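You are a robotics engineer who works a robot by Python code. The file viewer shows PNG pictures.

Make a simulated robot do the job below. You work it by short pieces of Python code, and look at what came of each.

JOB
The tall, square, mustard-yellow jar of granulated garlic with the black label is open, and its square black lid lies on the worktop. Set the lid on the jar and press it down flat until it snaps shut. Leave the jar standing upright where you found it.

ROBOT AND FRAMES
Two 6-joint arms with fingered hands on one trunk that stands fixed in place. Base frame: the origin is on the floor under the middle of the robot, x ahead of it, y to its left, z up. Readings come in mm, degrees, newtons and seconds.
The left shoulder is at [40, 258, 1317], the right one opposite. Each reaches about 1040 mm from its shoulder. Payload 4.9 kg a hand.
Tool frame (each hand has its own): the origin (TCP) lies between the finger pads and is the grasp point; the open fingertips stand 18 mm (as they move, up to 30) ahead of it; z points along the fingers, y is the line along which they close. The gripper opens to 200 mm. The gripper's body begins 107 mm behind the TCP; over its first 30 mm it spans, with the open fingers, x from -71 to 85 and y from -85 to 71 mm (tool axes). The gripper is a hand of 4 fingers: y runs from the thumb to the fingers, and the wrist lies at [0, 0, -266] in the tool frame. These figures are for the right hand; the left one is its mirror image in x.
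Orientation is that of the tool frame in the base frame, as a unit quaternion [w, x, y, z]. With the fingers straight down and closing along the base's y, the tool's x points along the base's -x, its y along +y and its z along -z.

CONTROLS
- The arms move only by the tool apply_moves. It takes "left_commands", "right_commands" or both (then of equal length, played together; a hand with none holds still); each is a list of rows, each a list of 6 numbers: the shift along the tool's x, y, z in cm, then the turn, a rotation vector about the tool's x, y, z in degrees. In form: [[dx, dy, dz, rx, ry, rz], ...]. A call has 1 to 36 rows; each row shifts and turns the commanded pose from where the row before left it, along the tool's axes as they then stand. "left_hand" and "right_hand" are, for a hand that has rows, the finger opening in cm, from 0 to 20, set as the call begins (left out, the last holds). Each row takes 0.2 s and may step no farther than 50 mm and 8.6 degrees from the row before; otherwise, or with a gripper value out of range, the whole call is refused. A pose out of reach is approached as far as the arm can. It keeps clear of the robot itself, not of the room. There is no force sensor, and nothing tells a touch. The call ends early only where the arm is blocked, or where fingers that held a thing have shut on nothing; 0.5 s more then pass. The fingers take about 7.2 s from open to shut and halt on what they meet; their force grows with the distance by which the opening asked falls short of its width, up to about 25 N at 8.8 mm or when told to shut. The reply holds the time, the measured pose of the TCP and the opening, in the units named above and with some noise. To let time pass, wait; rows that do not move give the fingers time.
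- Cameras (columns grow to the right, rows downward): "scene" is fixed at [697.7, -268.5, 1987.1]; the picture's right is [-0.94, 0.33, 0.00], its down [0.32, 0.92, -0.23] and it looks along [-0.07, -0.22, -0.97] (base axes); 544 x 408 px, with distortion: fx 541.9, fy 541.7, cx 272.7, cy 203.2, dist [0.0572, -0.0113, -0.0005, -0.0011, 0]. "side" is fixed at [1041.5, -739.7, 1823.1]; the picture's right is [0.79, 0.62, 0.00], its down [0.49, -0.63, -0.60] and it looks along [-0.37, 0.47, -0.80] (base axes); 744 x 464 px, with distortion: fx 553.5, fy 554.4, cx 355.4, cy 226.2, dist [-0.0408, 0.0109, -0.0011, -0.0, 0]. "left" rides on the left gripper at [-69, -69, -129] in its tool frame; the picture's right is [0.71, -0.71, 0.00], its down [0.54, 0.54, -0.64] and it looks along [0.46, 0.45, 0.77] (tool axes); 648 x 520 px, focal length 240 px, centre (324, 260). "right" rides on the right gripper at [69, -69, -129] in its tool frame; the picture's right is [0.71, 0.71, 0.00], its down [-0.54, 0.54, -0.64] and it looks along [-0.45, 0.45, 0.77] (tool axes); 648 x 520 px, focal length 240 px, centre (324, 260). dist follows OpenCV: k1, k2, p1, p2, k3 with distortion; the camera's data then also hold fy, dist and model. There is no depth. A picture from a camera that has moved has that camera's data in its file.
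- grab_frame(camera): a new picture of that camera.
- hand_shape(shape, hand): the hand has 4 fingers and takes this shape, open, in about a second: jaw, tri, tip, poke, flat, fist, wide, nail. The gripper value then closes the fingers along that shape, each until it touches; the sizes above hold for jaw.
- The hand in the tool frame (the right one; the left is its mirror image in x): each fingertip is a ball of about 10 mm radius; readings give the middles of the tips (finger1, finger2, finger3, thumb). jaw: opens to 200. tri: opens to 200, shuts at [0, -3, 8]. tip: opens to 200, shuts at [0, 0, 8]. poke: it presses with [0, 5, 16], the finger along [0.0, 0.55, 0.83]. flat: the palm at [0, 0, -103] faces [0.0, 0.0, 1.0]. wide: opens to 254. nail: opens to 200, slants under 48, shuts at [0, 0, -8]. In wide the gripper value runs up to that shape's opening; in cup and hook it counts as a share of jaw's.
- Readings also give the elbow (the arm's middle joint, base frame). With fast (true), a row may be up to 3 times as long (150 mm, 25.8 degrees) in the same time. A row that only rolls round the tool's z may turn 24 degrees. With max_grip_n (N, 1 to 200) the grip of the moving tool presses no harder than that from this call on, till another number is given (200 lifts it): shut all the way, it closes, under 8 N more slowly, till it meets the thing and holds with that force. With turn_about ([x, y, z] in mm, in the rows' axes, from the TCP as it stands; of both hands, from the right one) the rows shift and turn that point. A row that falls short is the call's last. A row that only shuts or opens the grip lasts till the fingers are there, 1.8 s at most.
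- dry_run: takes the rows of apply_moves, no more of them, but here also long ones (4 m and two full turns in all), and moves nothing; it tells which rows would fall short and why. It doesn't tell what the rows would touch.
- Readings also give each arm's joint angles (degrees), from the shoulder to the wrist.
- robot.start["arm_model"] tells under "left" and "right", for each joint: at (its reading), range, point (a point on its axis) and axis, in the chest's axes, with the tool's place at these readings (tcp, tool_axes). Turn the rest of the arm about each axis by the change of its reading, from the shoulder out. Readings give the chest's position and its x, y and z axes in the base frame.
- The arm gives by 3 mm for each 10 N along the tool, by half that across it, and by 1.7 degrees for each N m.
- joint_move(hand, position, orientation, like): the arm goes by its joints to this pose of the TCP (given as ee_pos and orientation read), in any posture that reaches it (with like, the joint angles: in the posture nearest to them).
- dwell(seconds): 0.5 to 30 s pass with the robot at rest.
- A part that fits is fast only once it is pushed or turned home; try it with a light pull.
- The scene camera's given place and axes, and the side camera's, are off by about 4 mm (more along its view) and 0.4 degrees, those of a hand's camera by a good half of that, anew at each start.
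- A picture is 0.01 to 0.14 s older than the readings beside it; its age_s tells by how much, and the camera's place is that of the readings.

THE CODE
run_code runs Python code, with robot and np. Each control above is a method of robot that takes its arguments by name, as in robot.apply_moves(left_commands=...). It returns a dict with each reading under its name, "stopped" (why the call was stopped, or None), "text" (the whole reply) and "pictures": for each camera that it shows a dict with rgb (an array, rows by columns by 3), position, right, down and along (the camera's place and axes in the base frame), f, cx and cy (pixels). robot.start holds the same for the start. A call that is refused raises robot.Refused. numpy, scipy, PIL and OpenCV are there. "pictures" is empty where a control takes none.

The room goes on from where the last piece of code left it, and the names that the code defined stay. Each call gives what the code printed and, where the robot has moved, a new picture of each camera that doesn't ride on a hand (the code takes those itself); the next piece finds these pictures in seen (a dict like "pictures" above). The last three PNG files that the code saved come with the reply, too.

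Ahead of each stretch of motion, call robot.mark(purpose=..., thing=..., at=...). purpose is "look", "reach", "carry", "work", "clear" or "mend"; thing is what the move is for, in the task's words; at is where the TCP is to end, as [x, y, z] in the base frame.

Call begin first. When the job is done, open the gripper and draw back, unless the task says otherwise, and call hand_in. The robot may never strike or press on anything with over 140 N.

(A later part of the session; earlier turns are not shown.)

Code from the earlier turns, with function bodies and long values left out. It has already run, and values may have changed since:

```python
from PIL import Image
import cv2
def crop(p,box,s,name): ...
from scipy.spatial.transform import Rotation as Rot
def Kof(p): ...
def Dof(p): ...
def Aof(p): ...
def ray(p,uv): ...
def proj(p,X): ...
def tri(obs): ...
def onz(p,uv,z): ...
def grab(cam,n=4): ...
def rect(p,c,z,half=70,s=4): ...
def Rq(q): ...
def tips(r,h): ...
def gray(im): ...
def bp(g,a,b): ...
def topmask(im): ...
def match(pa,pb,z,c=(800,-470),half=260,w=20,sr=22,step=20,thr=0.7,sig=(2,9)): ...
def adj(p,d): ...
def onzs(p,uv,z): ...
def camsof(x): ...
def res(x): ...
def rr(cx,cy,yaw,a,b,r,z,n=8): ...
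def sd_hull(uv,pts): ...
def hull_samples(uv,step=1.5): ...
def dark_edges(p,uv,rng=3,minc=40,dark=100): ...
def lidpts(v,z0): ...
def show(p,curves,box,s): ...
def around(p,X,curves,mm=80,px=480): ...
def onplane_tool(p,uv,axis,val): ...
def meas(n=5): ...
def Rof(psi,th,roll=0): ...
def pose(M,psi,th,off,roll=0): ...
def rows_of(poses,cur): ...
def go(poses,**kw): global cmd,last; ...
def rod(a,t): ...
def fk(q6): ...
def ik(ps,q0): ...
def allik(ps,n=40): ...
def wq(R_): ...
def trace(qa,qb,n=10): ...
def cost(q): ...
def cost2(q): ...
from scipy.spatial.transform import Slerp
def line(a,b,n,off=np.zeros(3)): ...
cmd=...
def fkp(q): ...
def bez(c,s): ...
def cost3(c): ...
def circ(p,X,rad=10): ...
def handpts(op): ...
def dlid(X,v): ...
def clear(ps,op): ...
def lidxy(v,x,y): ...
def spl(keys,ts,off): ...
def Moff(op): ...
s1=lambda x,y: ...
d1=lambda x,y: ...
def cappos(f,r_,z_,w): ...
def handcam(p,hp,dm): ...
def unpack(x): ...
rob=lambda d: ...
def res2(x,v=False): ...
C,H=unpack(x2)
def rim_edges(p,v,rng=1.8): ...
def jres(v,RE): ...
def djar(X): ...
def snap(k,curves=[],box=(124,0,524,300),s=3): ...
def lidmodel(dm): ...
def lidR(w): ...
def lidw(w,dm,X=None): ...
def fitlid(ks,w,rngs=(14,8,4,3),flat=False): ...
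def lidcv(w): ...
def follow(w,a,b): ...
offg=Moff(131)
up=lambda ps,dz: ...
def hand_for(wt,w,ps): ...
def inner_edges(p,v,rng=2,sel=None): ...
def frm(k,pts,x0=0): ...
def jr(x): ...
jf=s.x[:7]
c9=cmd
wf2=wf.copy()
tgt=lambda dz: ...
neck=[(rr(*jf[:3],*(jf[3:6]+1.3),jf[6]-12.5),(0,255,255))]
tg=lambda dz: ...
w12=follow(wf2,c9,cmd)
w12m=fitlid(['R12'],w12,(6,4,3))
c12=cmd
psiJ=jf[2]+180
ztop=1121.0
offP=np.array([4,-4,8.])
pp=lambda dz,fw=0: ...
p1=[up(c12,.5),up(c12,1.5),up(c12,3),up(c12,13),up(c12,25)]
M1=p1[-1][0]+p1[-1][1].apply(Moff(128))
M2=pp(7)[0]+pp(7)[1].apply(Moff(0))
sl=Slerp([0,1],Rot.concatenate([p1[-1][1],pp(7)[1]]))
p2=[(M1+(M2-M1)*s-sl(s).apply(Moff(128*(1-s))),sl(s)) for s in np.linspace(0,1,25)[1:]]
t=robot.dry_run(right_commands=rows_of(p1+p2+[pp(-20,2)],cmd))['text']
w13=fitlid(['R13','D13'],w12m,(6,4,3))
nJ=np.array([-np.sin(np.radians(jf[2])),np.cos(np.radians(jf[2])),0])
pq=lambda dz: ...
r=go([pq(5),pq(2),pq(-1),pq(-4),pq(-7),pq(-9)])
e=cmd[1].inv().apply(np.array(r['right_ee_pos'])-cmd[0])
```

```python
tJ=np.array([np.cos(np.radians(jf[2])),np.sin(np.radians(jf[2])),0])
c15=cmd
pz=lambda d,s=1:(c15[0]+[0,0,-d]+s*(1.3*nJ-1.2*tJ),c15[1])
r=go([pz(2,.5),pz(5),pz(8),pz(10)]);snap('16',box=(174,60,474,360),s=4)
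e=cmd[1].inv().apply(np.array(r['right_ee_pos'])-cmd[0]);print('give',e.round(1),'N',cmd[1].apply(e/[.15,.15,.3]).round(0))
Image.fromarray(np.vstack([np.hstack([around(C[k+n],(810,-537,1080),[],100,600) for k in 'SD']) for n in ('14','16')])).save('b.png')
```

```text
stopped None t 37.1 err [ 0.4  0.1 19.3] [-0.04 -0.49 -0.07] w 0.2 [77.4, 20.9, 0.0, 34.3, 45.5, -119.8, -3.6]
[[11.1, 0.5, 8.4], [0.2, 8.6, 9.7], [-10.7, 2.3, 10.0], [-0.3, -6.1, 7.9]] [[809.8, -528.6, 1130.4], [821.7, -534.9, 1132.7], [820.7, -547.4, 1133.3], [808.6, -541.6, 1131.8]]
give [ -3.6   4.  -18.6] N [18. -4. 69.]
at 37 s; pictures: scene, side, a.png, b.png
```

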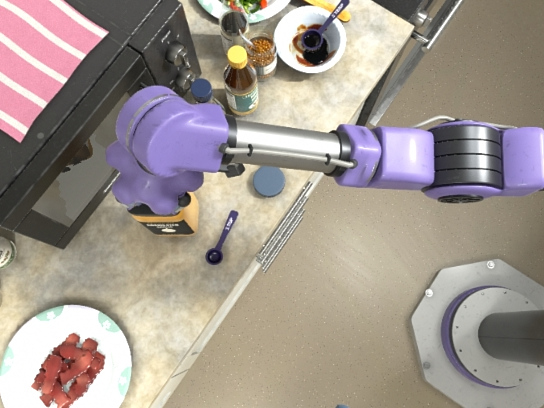

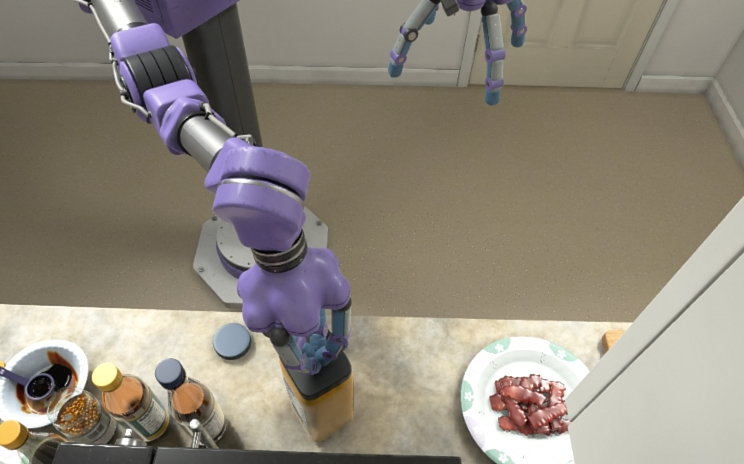

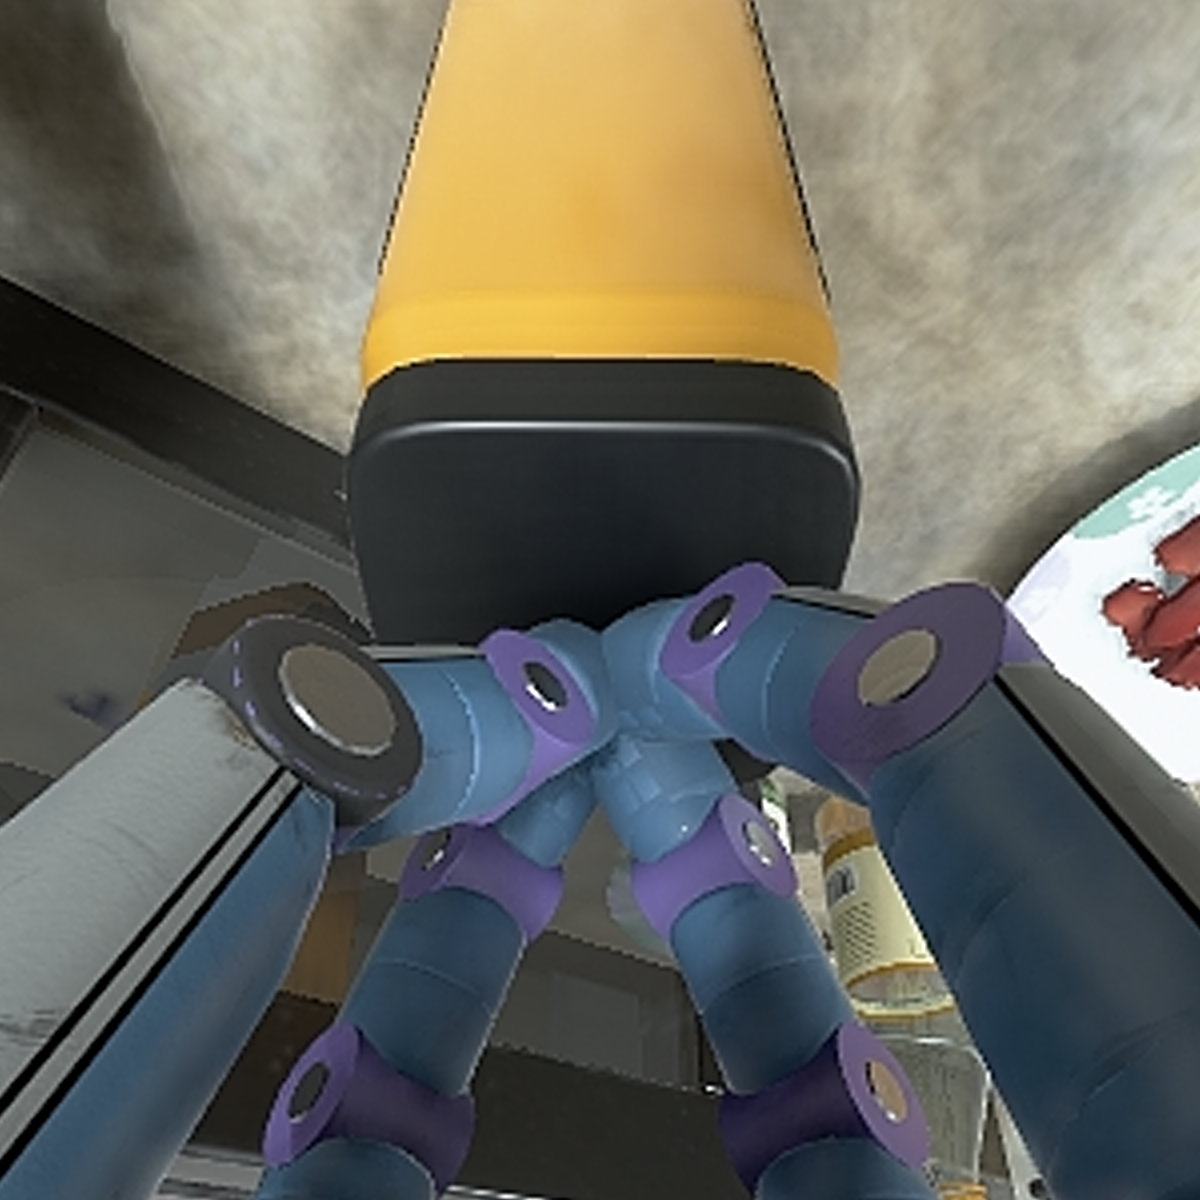

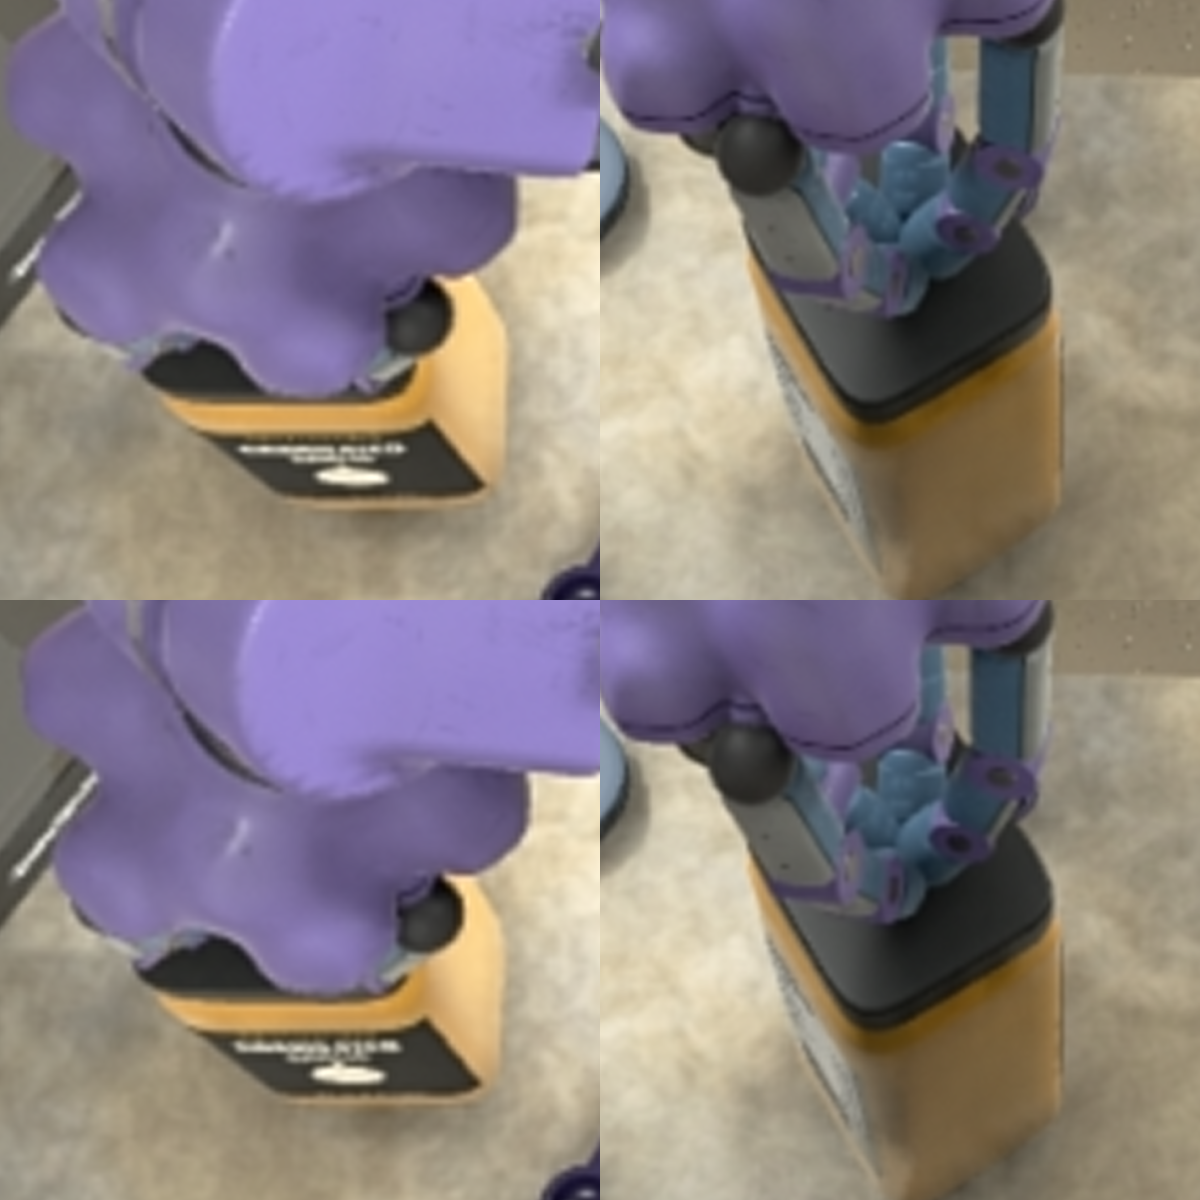

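```python
p1=[pz(4),pz(-2),pz(-8),pz(-13),pz(-19)]
r=go(p1);snap('17',box=(174,60,474,360),s=4)
Image.fromarray(np.vstack([np.hstack([around(C[k+n],(810,-537,1080),[],100,500) for k in 'SD']+[show(C['R'+n],[],np.array([245,90,411.7,256.7]),3)[:500,:500]]) for n in ('14','17')])).save('b.png')
def dshift(a,b,box):
    A=C[a]['rgb'].mean(2)[box[1]:box[3],box[0]:box[2]].astype(np.float32);B=C[b]['rgb'].mean(2).astype(np.float32)
    Wm=np.array([[1,0,box[0]],[0,1,box[1]]],np.float32);cc,Wm=cv2.findTransformECC(A,B,Wm,cv2.MOTION_TRANSLATION,(3,100,1e-6),None,1);return (Wm[:,2]-box[:2]).round(2),round(cc,3)
for n in ('14','15','16','17'): print(n,dshift('S','S'+n,(160,222,197,236)))
```

```text
stopped None t 38.4 err [0.3 0.6 0.3] [ 0.06  0.13 -0.02] w 0.2 [79.3, 20.7, 0.0, 32.5, 45.1, -120.7, -3.4]
[[11.1, 0.5, 8.4], [0.9, 9.0, 8.4], [-10.7, 2.3, 10.0], [-0.3, -6.1, 7.9]] [[809.6, -528.1, 1140.5], [821.3, -533.4, 1143.9], [820.6, -546.9, 1143.2], [808.4, -541.1, 1141.8]]
14 (array([ 0.06, -0.01]), 0.998)
15 (array([-0.79, -0.54]), 0.964)
16 (array([-0.78, -0.47]), 0.966)
17 (array([-0.79, -0.5 ]), 0.967)
at 38 s; pictures: scene, side, a.png, b.png
```

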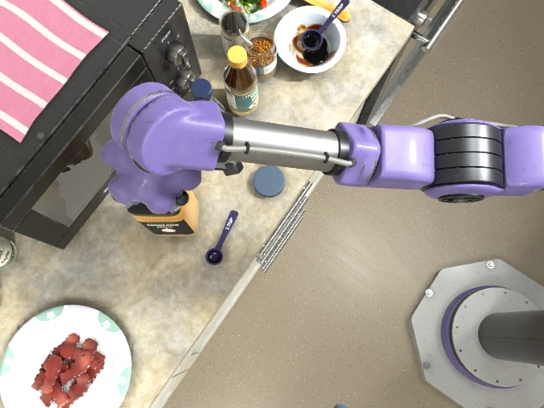

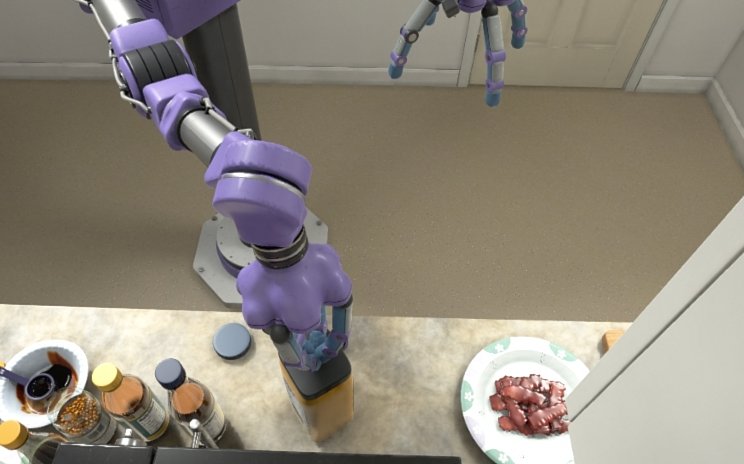

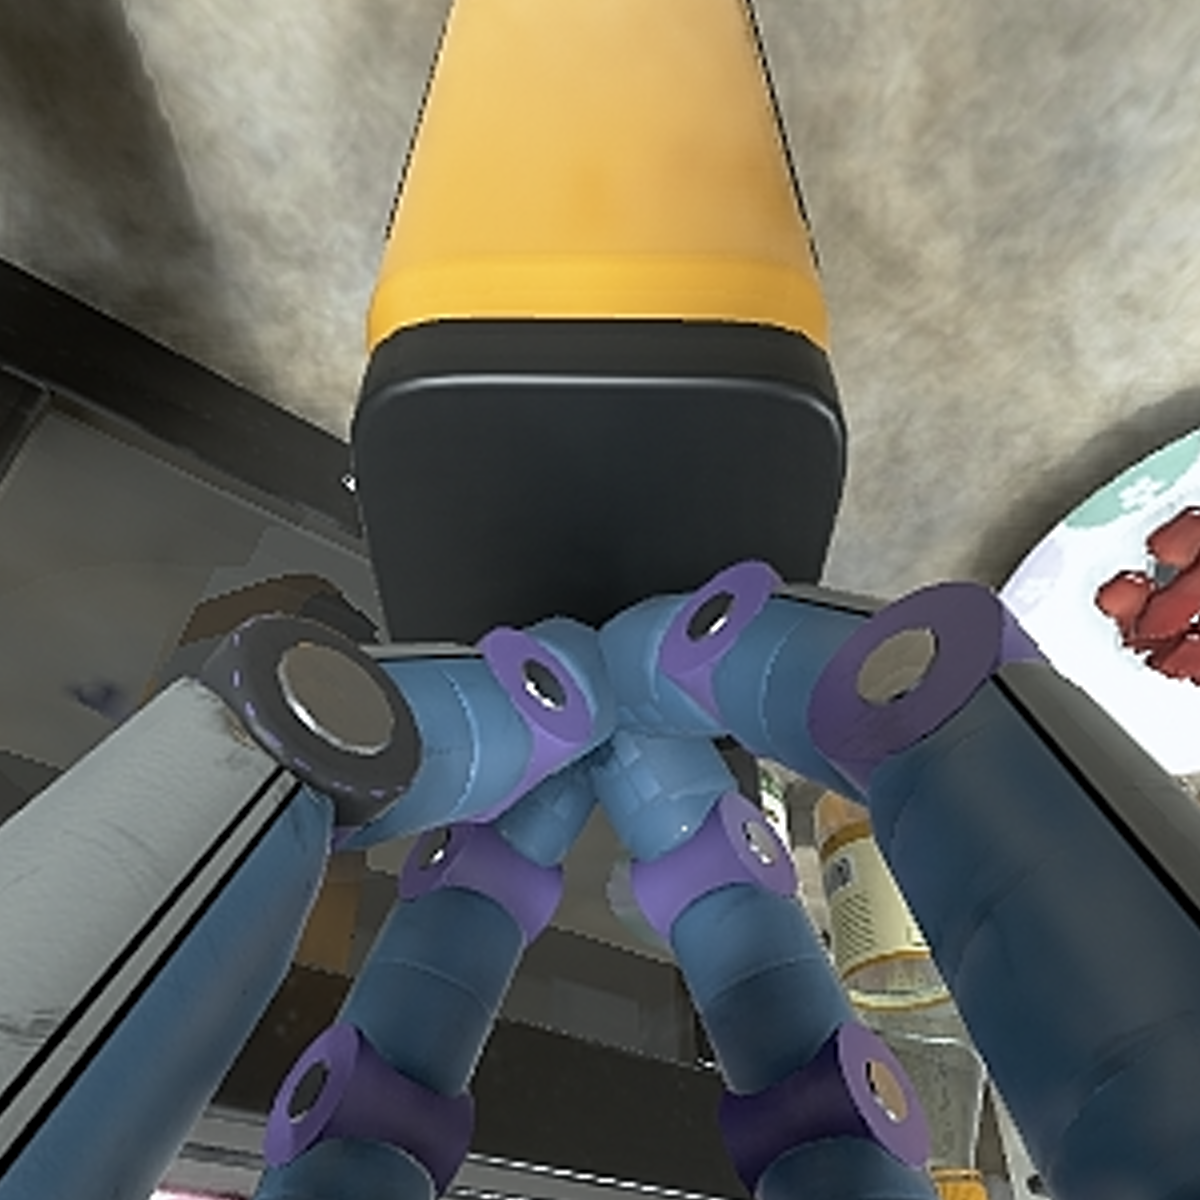

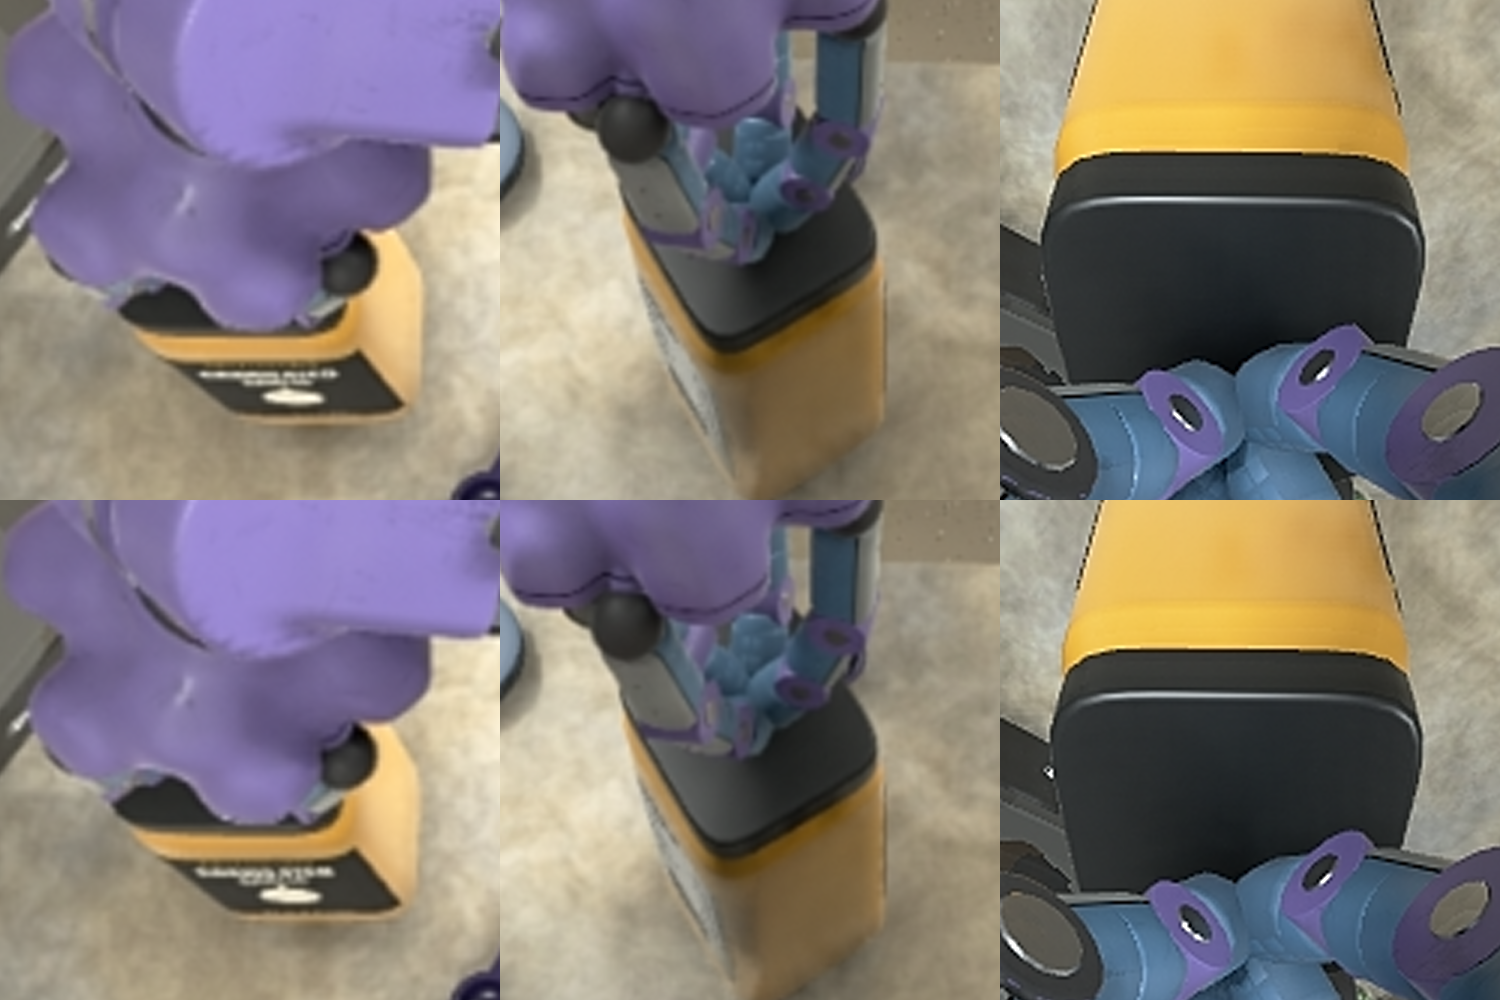

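```python
wl=np.array([811.2,-536.9,1105.7,jf[2]+.7,0,0])
hv=pose((*wl[:2],1139),wl[3]+180,27,offg)
gp=pose((*wl[:2],1116.5),wl[3]+180,27,offg)
robot.mark(purpose='work',thing='square black lid',at=[float(v) for v in gp[0]])
M1=cmd[0]+cmd[1].apply(Moff(0));M2=hv[0]+hv[1].apply(offg);sl=Slerp([0,1],Rot.concatenate([cmd[1],hv[1]]))
p2=[(M1+(M2-M1)*s+[0,0,2*np.sin(np.pi*s)]-sl(s).apply(Moff(131*s)),sl(s)) for s in np.linspace(0,1,21)[1:]]
r=go(p2,right_hand=13.1,max_grip_n=8);snap('18',lidcv(wl),box=(174,0,474,260),s=4);w18=fitlid(['R18','D18'],wl,(6,4,3))
```

```text
stopped None t 42.9 err [ 1.2  0.8 -1. ] [-0.06  0.1  -0.33] w 131.6 [76.2, 21.0, 0.0, 38.5, 39.2, -107.3, -10.2]
[[75.3, -0.8, 8.9], [0.3, 76.8, 7.9], [-75.5, 0.4, 7.7], [-0.7, -75.7, 8.4]] [[829.1, -485.9, 1136.8], [920.3, -515.0, 1186.6], [885.2, -616.7, 1186.7], [795.1, -587.1, 1137.8]]
lid [ 810.25 -537.39 1103.76  -20.23   -1.07   -0.21] res 0.27 {'R18': 270, 'D18': 47}
at 43 s; pictures: scene, side, a.png
```

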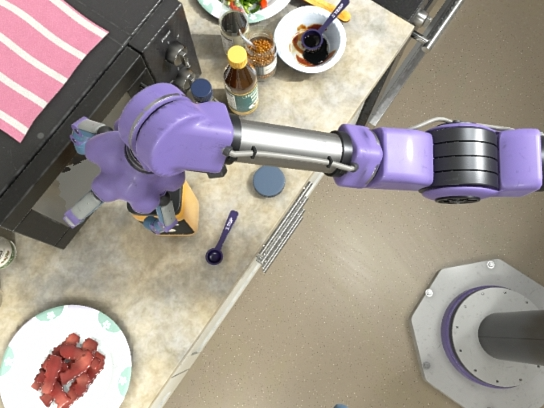

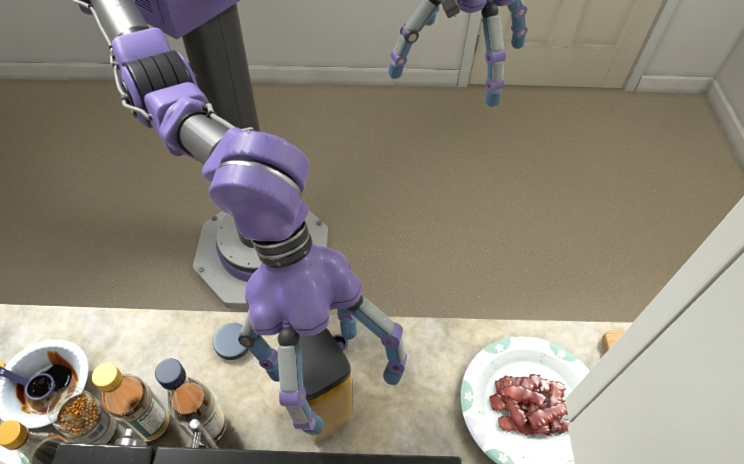

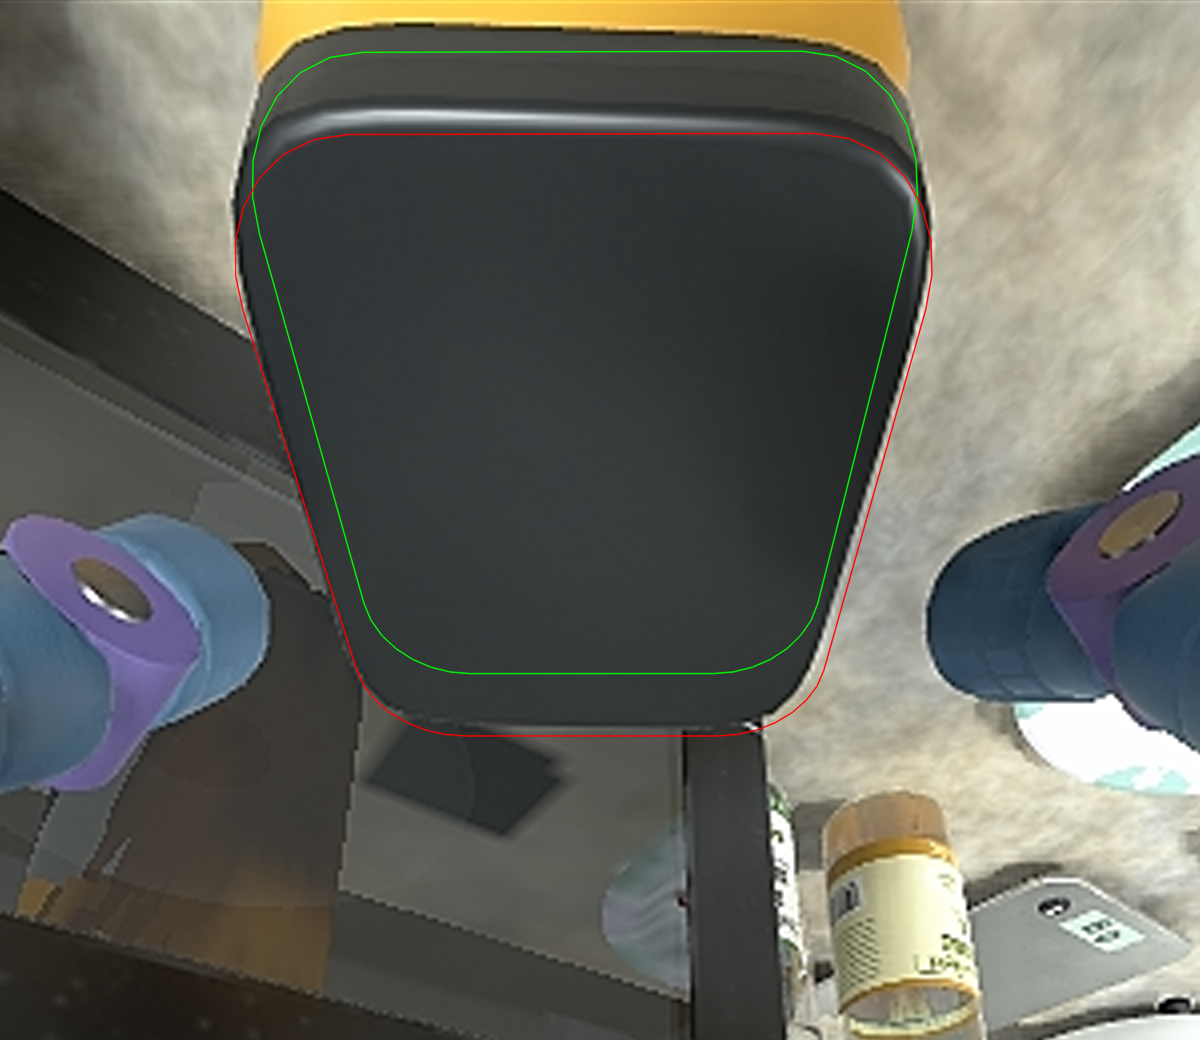

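```python
Mx=w18[:2]+[-.5,-.6]
gp=pose((*Mx,1115),w18[3]+180.4,27,offg);gc=pose((*(Mx-1.0*tJ[:2]-.8*nJ[:2]),1114.3),w18[3]+180.4,27,Moff(117))
r=go(spl([cmd,up(gp,5),gp],[0,2,3],offg))
assert not r['stopped']
r=go(line(cmd,gc,2)+[gc]*2,right_hand=11.0,max_grip_n=8);snap('19');w19=fitlid(['R19','D19'],w18,(8,4,3))
assert not r['stopped']
r=go([up(gc,1.5),up(gc,3.5),up(gc,5.5)]);snap('20');w20=fitlid(['R20','D20'],w19+[0,0,4,0,0,0],(8,4,3))
Image.fromarray(np.vstack([np.hstack([around(C[k+n],(810,-537,1050),[],110,500) for k in 'SD']+[show(C['R'+n],[],np.array([200,0,450,250]),2)]) for n in ('19','20')])).save('a.png')
for n in ('18','19','20'): print(n,dshift('S17','S'+n,(172,226,197,236)))
```

```text
stopped None t 43.9 err [ 1.1 -0.4  0. ] [-0.19  0.1  -0.02] w 131.6 [73.0, 21.3, 0.0, 40.6, 39.2, -106.2, -9.4]
stopped None t 45.8 err [ 0.9  0.4 -1. ] [-0.19  0.1  -0.02] w 108.5 [71.1, 21.6, 0.0, 43.7, 40.7, -107.9, -8.3]
[[67.1, 1.8, 8.7], [-0.2, 62.2, 8.4], [-60.5, 0.1, 7.6], [0.2, -65.5, 8.9]] [[827.8, -492.9, 1113.3], [901.8, -524.7, 1154.6], [871.0, -605.6, 1155.0], [795.4, -582.1, 1113.4]]
lid [ 811.89 -537.75 1104.09  -20.83   -0.58    0.36] res 0.21 {'R19': 248, 'D19': 38}
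stopped None t 47.7 err [0.8 0.9 0.3] [-0.13  0.19 -0.02] w 108.9 [71.9, 21.6, 0.0, 43.2, 40.8, -108.5, -8.1]
[[66.4, 0.7, 9.1], [-0.2, 62.0, 8.2], [-61.8, 0.1, 8.1], [0.6, -64.7, 8.7]] [[827.2, -493.6, 1119.7], [901.4, -524.2, 1161.4], [871.6, -606.3, 1161.7], [795.7, -580.9, 1120.5]]
lid [ 811.36 -537.64 1104.48  -20.37   -0.63   -0.18] res 0.3 {'R20': 228, 'D20': 39}
18 (array([ 0.19, -0.24]), 0.988)
19 (array([-0.76,  0.74]), 0.843)
20 (array([-0.08, -0.28]), 0.867)
at 48 s; pictures: scene, side, a.png
```

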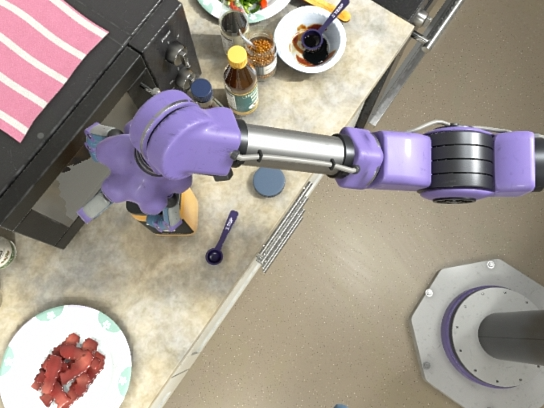

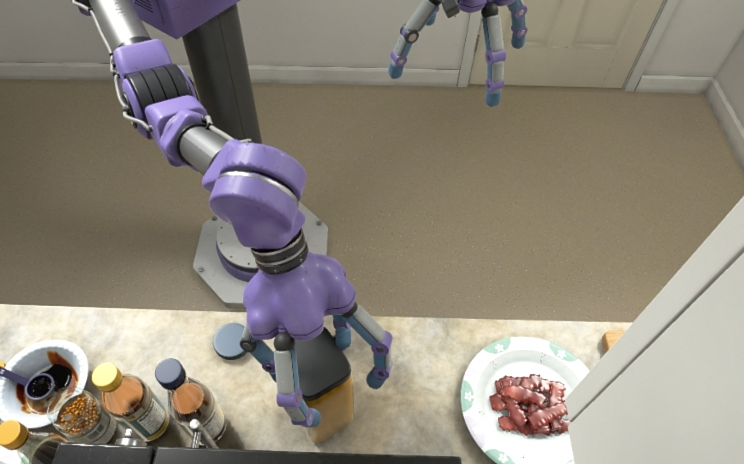

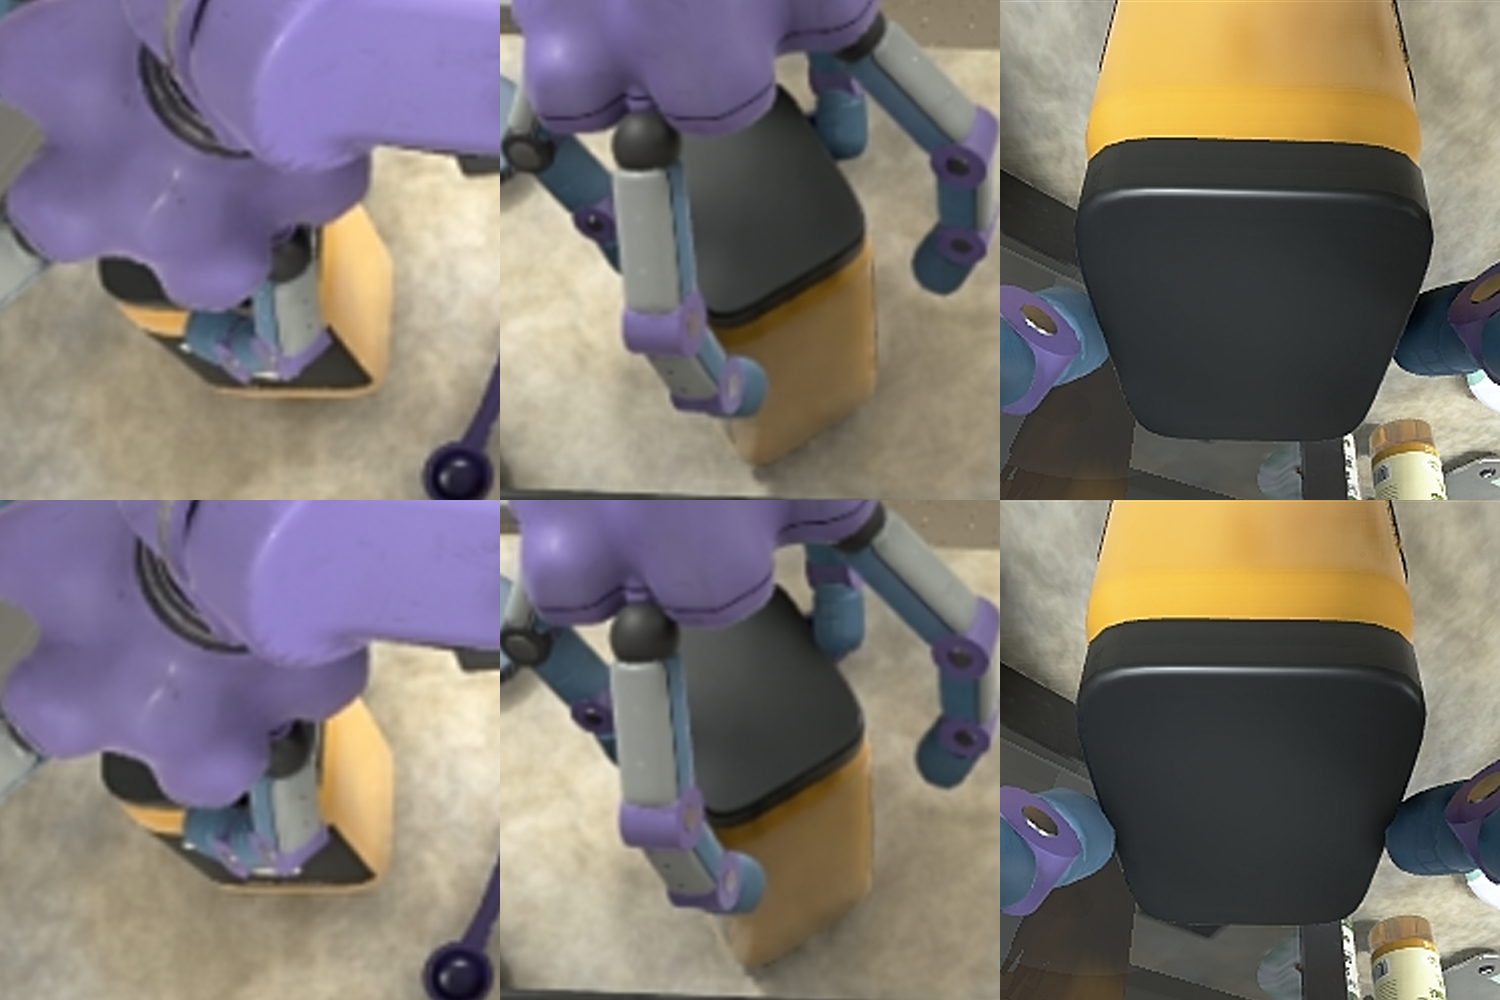

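```python
o=Moff(117);c20=cmd
end=pose((735,-425,1215),168,44,o)
pth=[up(c20,1),up(c20,3)]+spl([up(c20,3),up(c20,38),end],[0,3,11],o)
t=robot.dry_run(right_commands=rows_of(pth,cmd))['text'];print(t,[clear(p,150)['jar'] for p in pth]);assert 'every row' in t
robot.mark(purpose='clear',thing='square black lid',at=[float(v) for v in end[0]])
r=go(pth,right_hand=15.0);snap('21',box=(0,0,648,520),s=1.5)
w21=fitlid(['S21','D21'],w20,(4,3,3))
Image.fromarray(np.vstack([np.hstack([around(C[k+n],(810,-537,1050),[],110,600) for k in 'SD']) for n in ('','21')])).save('b.png')
print(dshift('S','S21',(160,222,197,236)))
Image.fromarray(np.hstack([np.abs(C['S21']['rgb']-C['S']['rgb']),np.abs(C['D21']['rgb']-C['D']['rgb'])[56:]]).clip(0,127).astype(np.uint8)*2).save('c.png')
```

```text
every row is in reach
right fingertips at the last pose, as now bent (base frame): [[748.0, -377.0, 1214.0], [810.0, -395.0, 1278.0], [792.0, -481.0, 1278.0], [728.0, -469.0, 1216.0]] [5, 5, 11, 20, 29, 38, 45, 51, 58, 65, 74, 86, 99]
stopped None t 51.8 err [ 0.2  0.4 -0.5] [-0.14 -0.03 -0.16] w 149.0 [52.5, 20.6, 0.0, 94.0, 58.6, -129.1, 9.6]
[[84.9, 0.4, 7.6], [0.2, 82.9, 8.0], [-84.6, -0.4, 8.1], [0.5, -85.3, 7.9]] [[739.4, -363.8, 1206.5], [822.4, -383.1, 1288.4], [798.2, -499.5, 1289.3], [713.6, -481.3, 1205.9]]
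lid [ 811.89 -538.09 1103.6   -20.02    0.37    1.88] res 0.1 {'S21': 75, 'D21': 83}
(array([-1.44, -0.94]), 0.977)
at 52 s; pictures: scene, side, a.png, b.png, c.png
```

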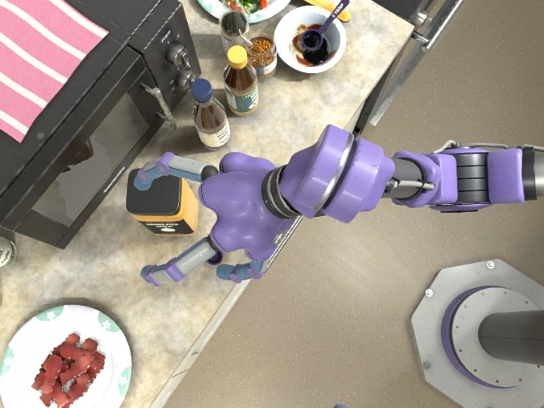

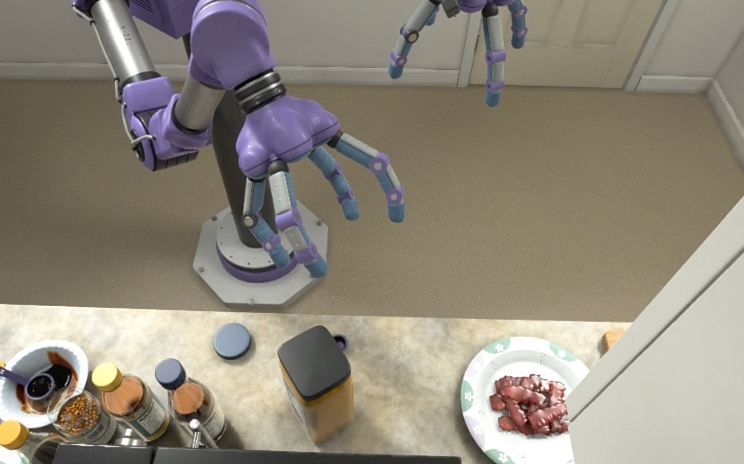

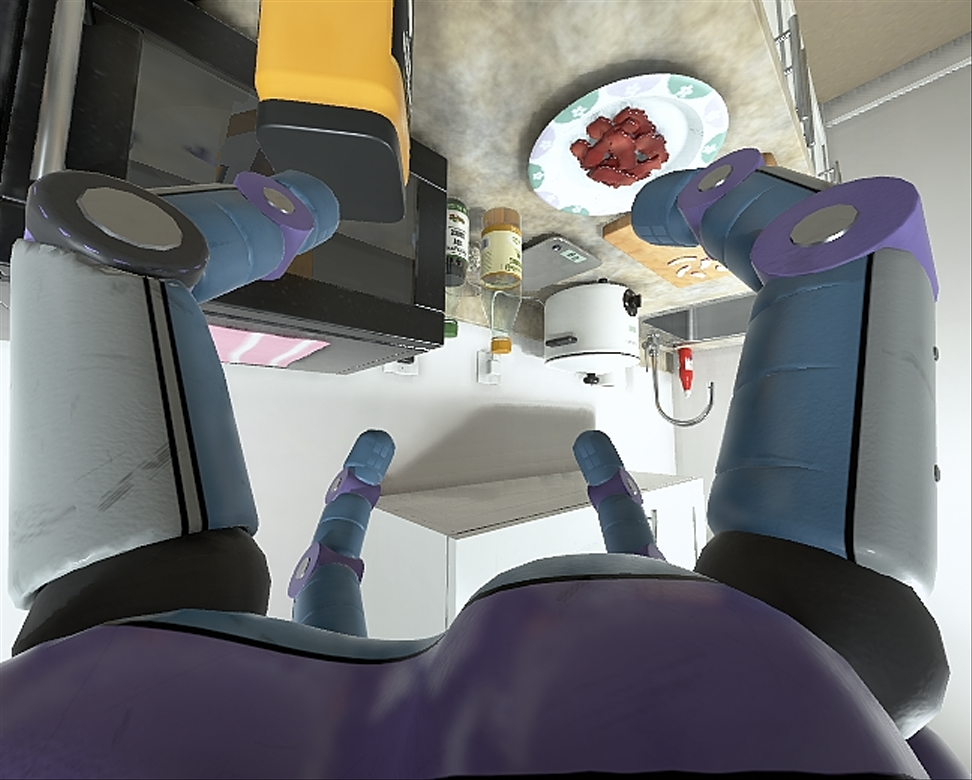

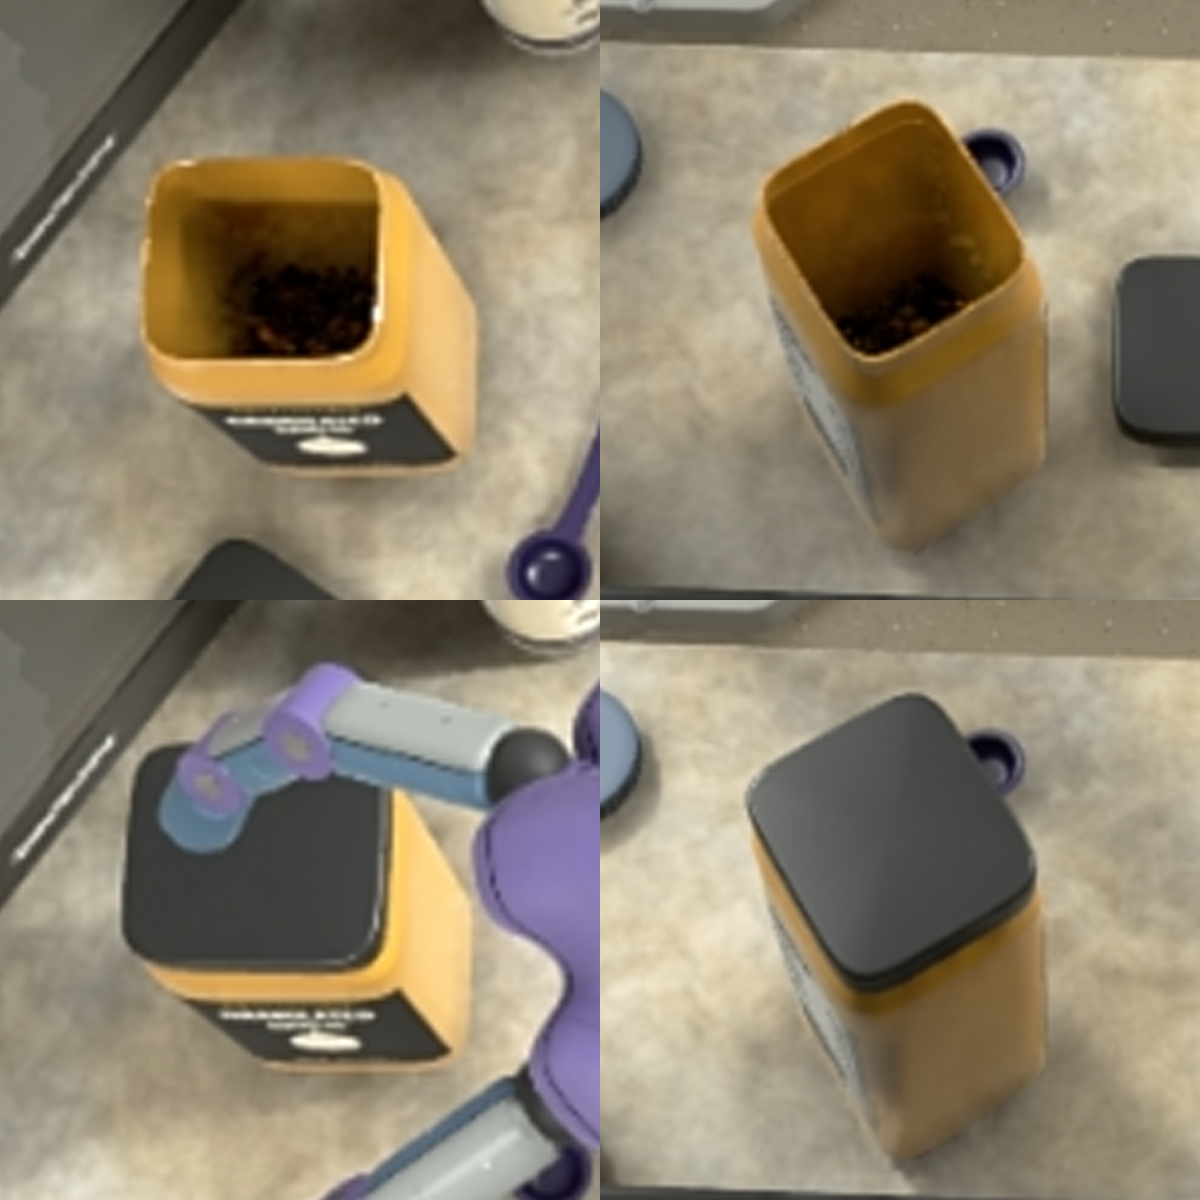

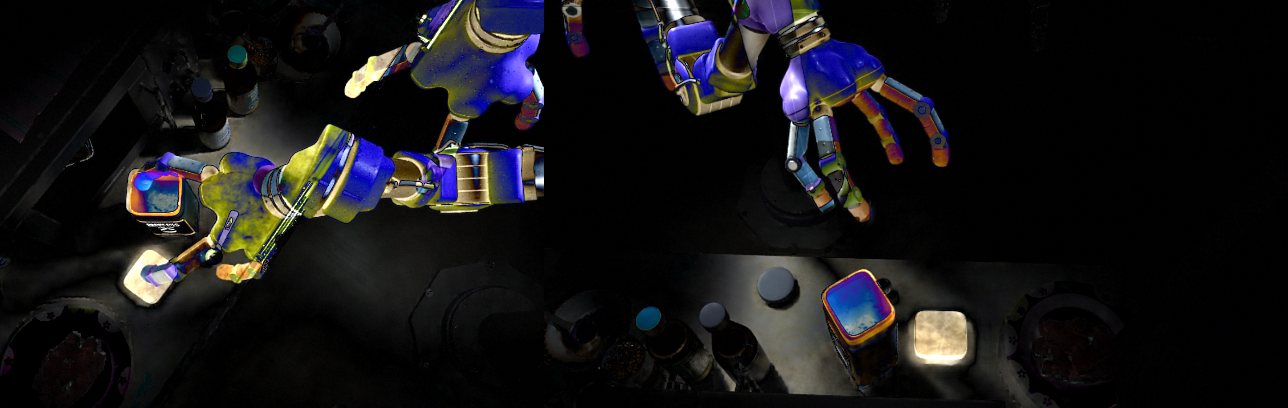

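Request:
hand_in()

```text
Handed in.
```

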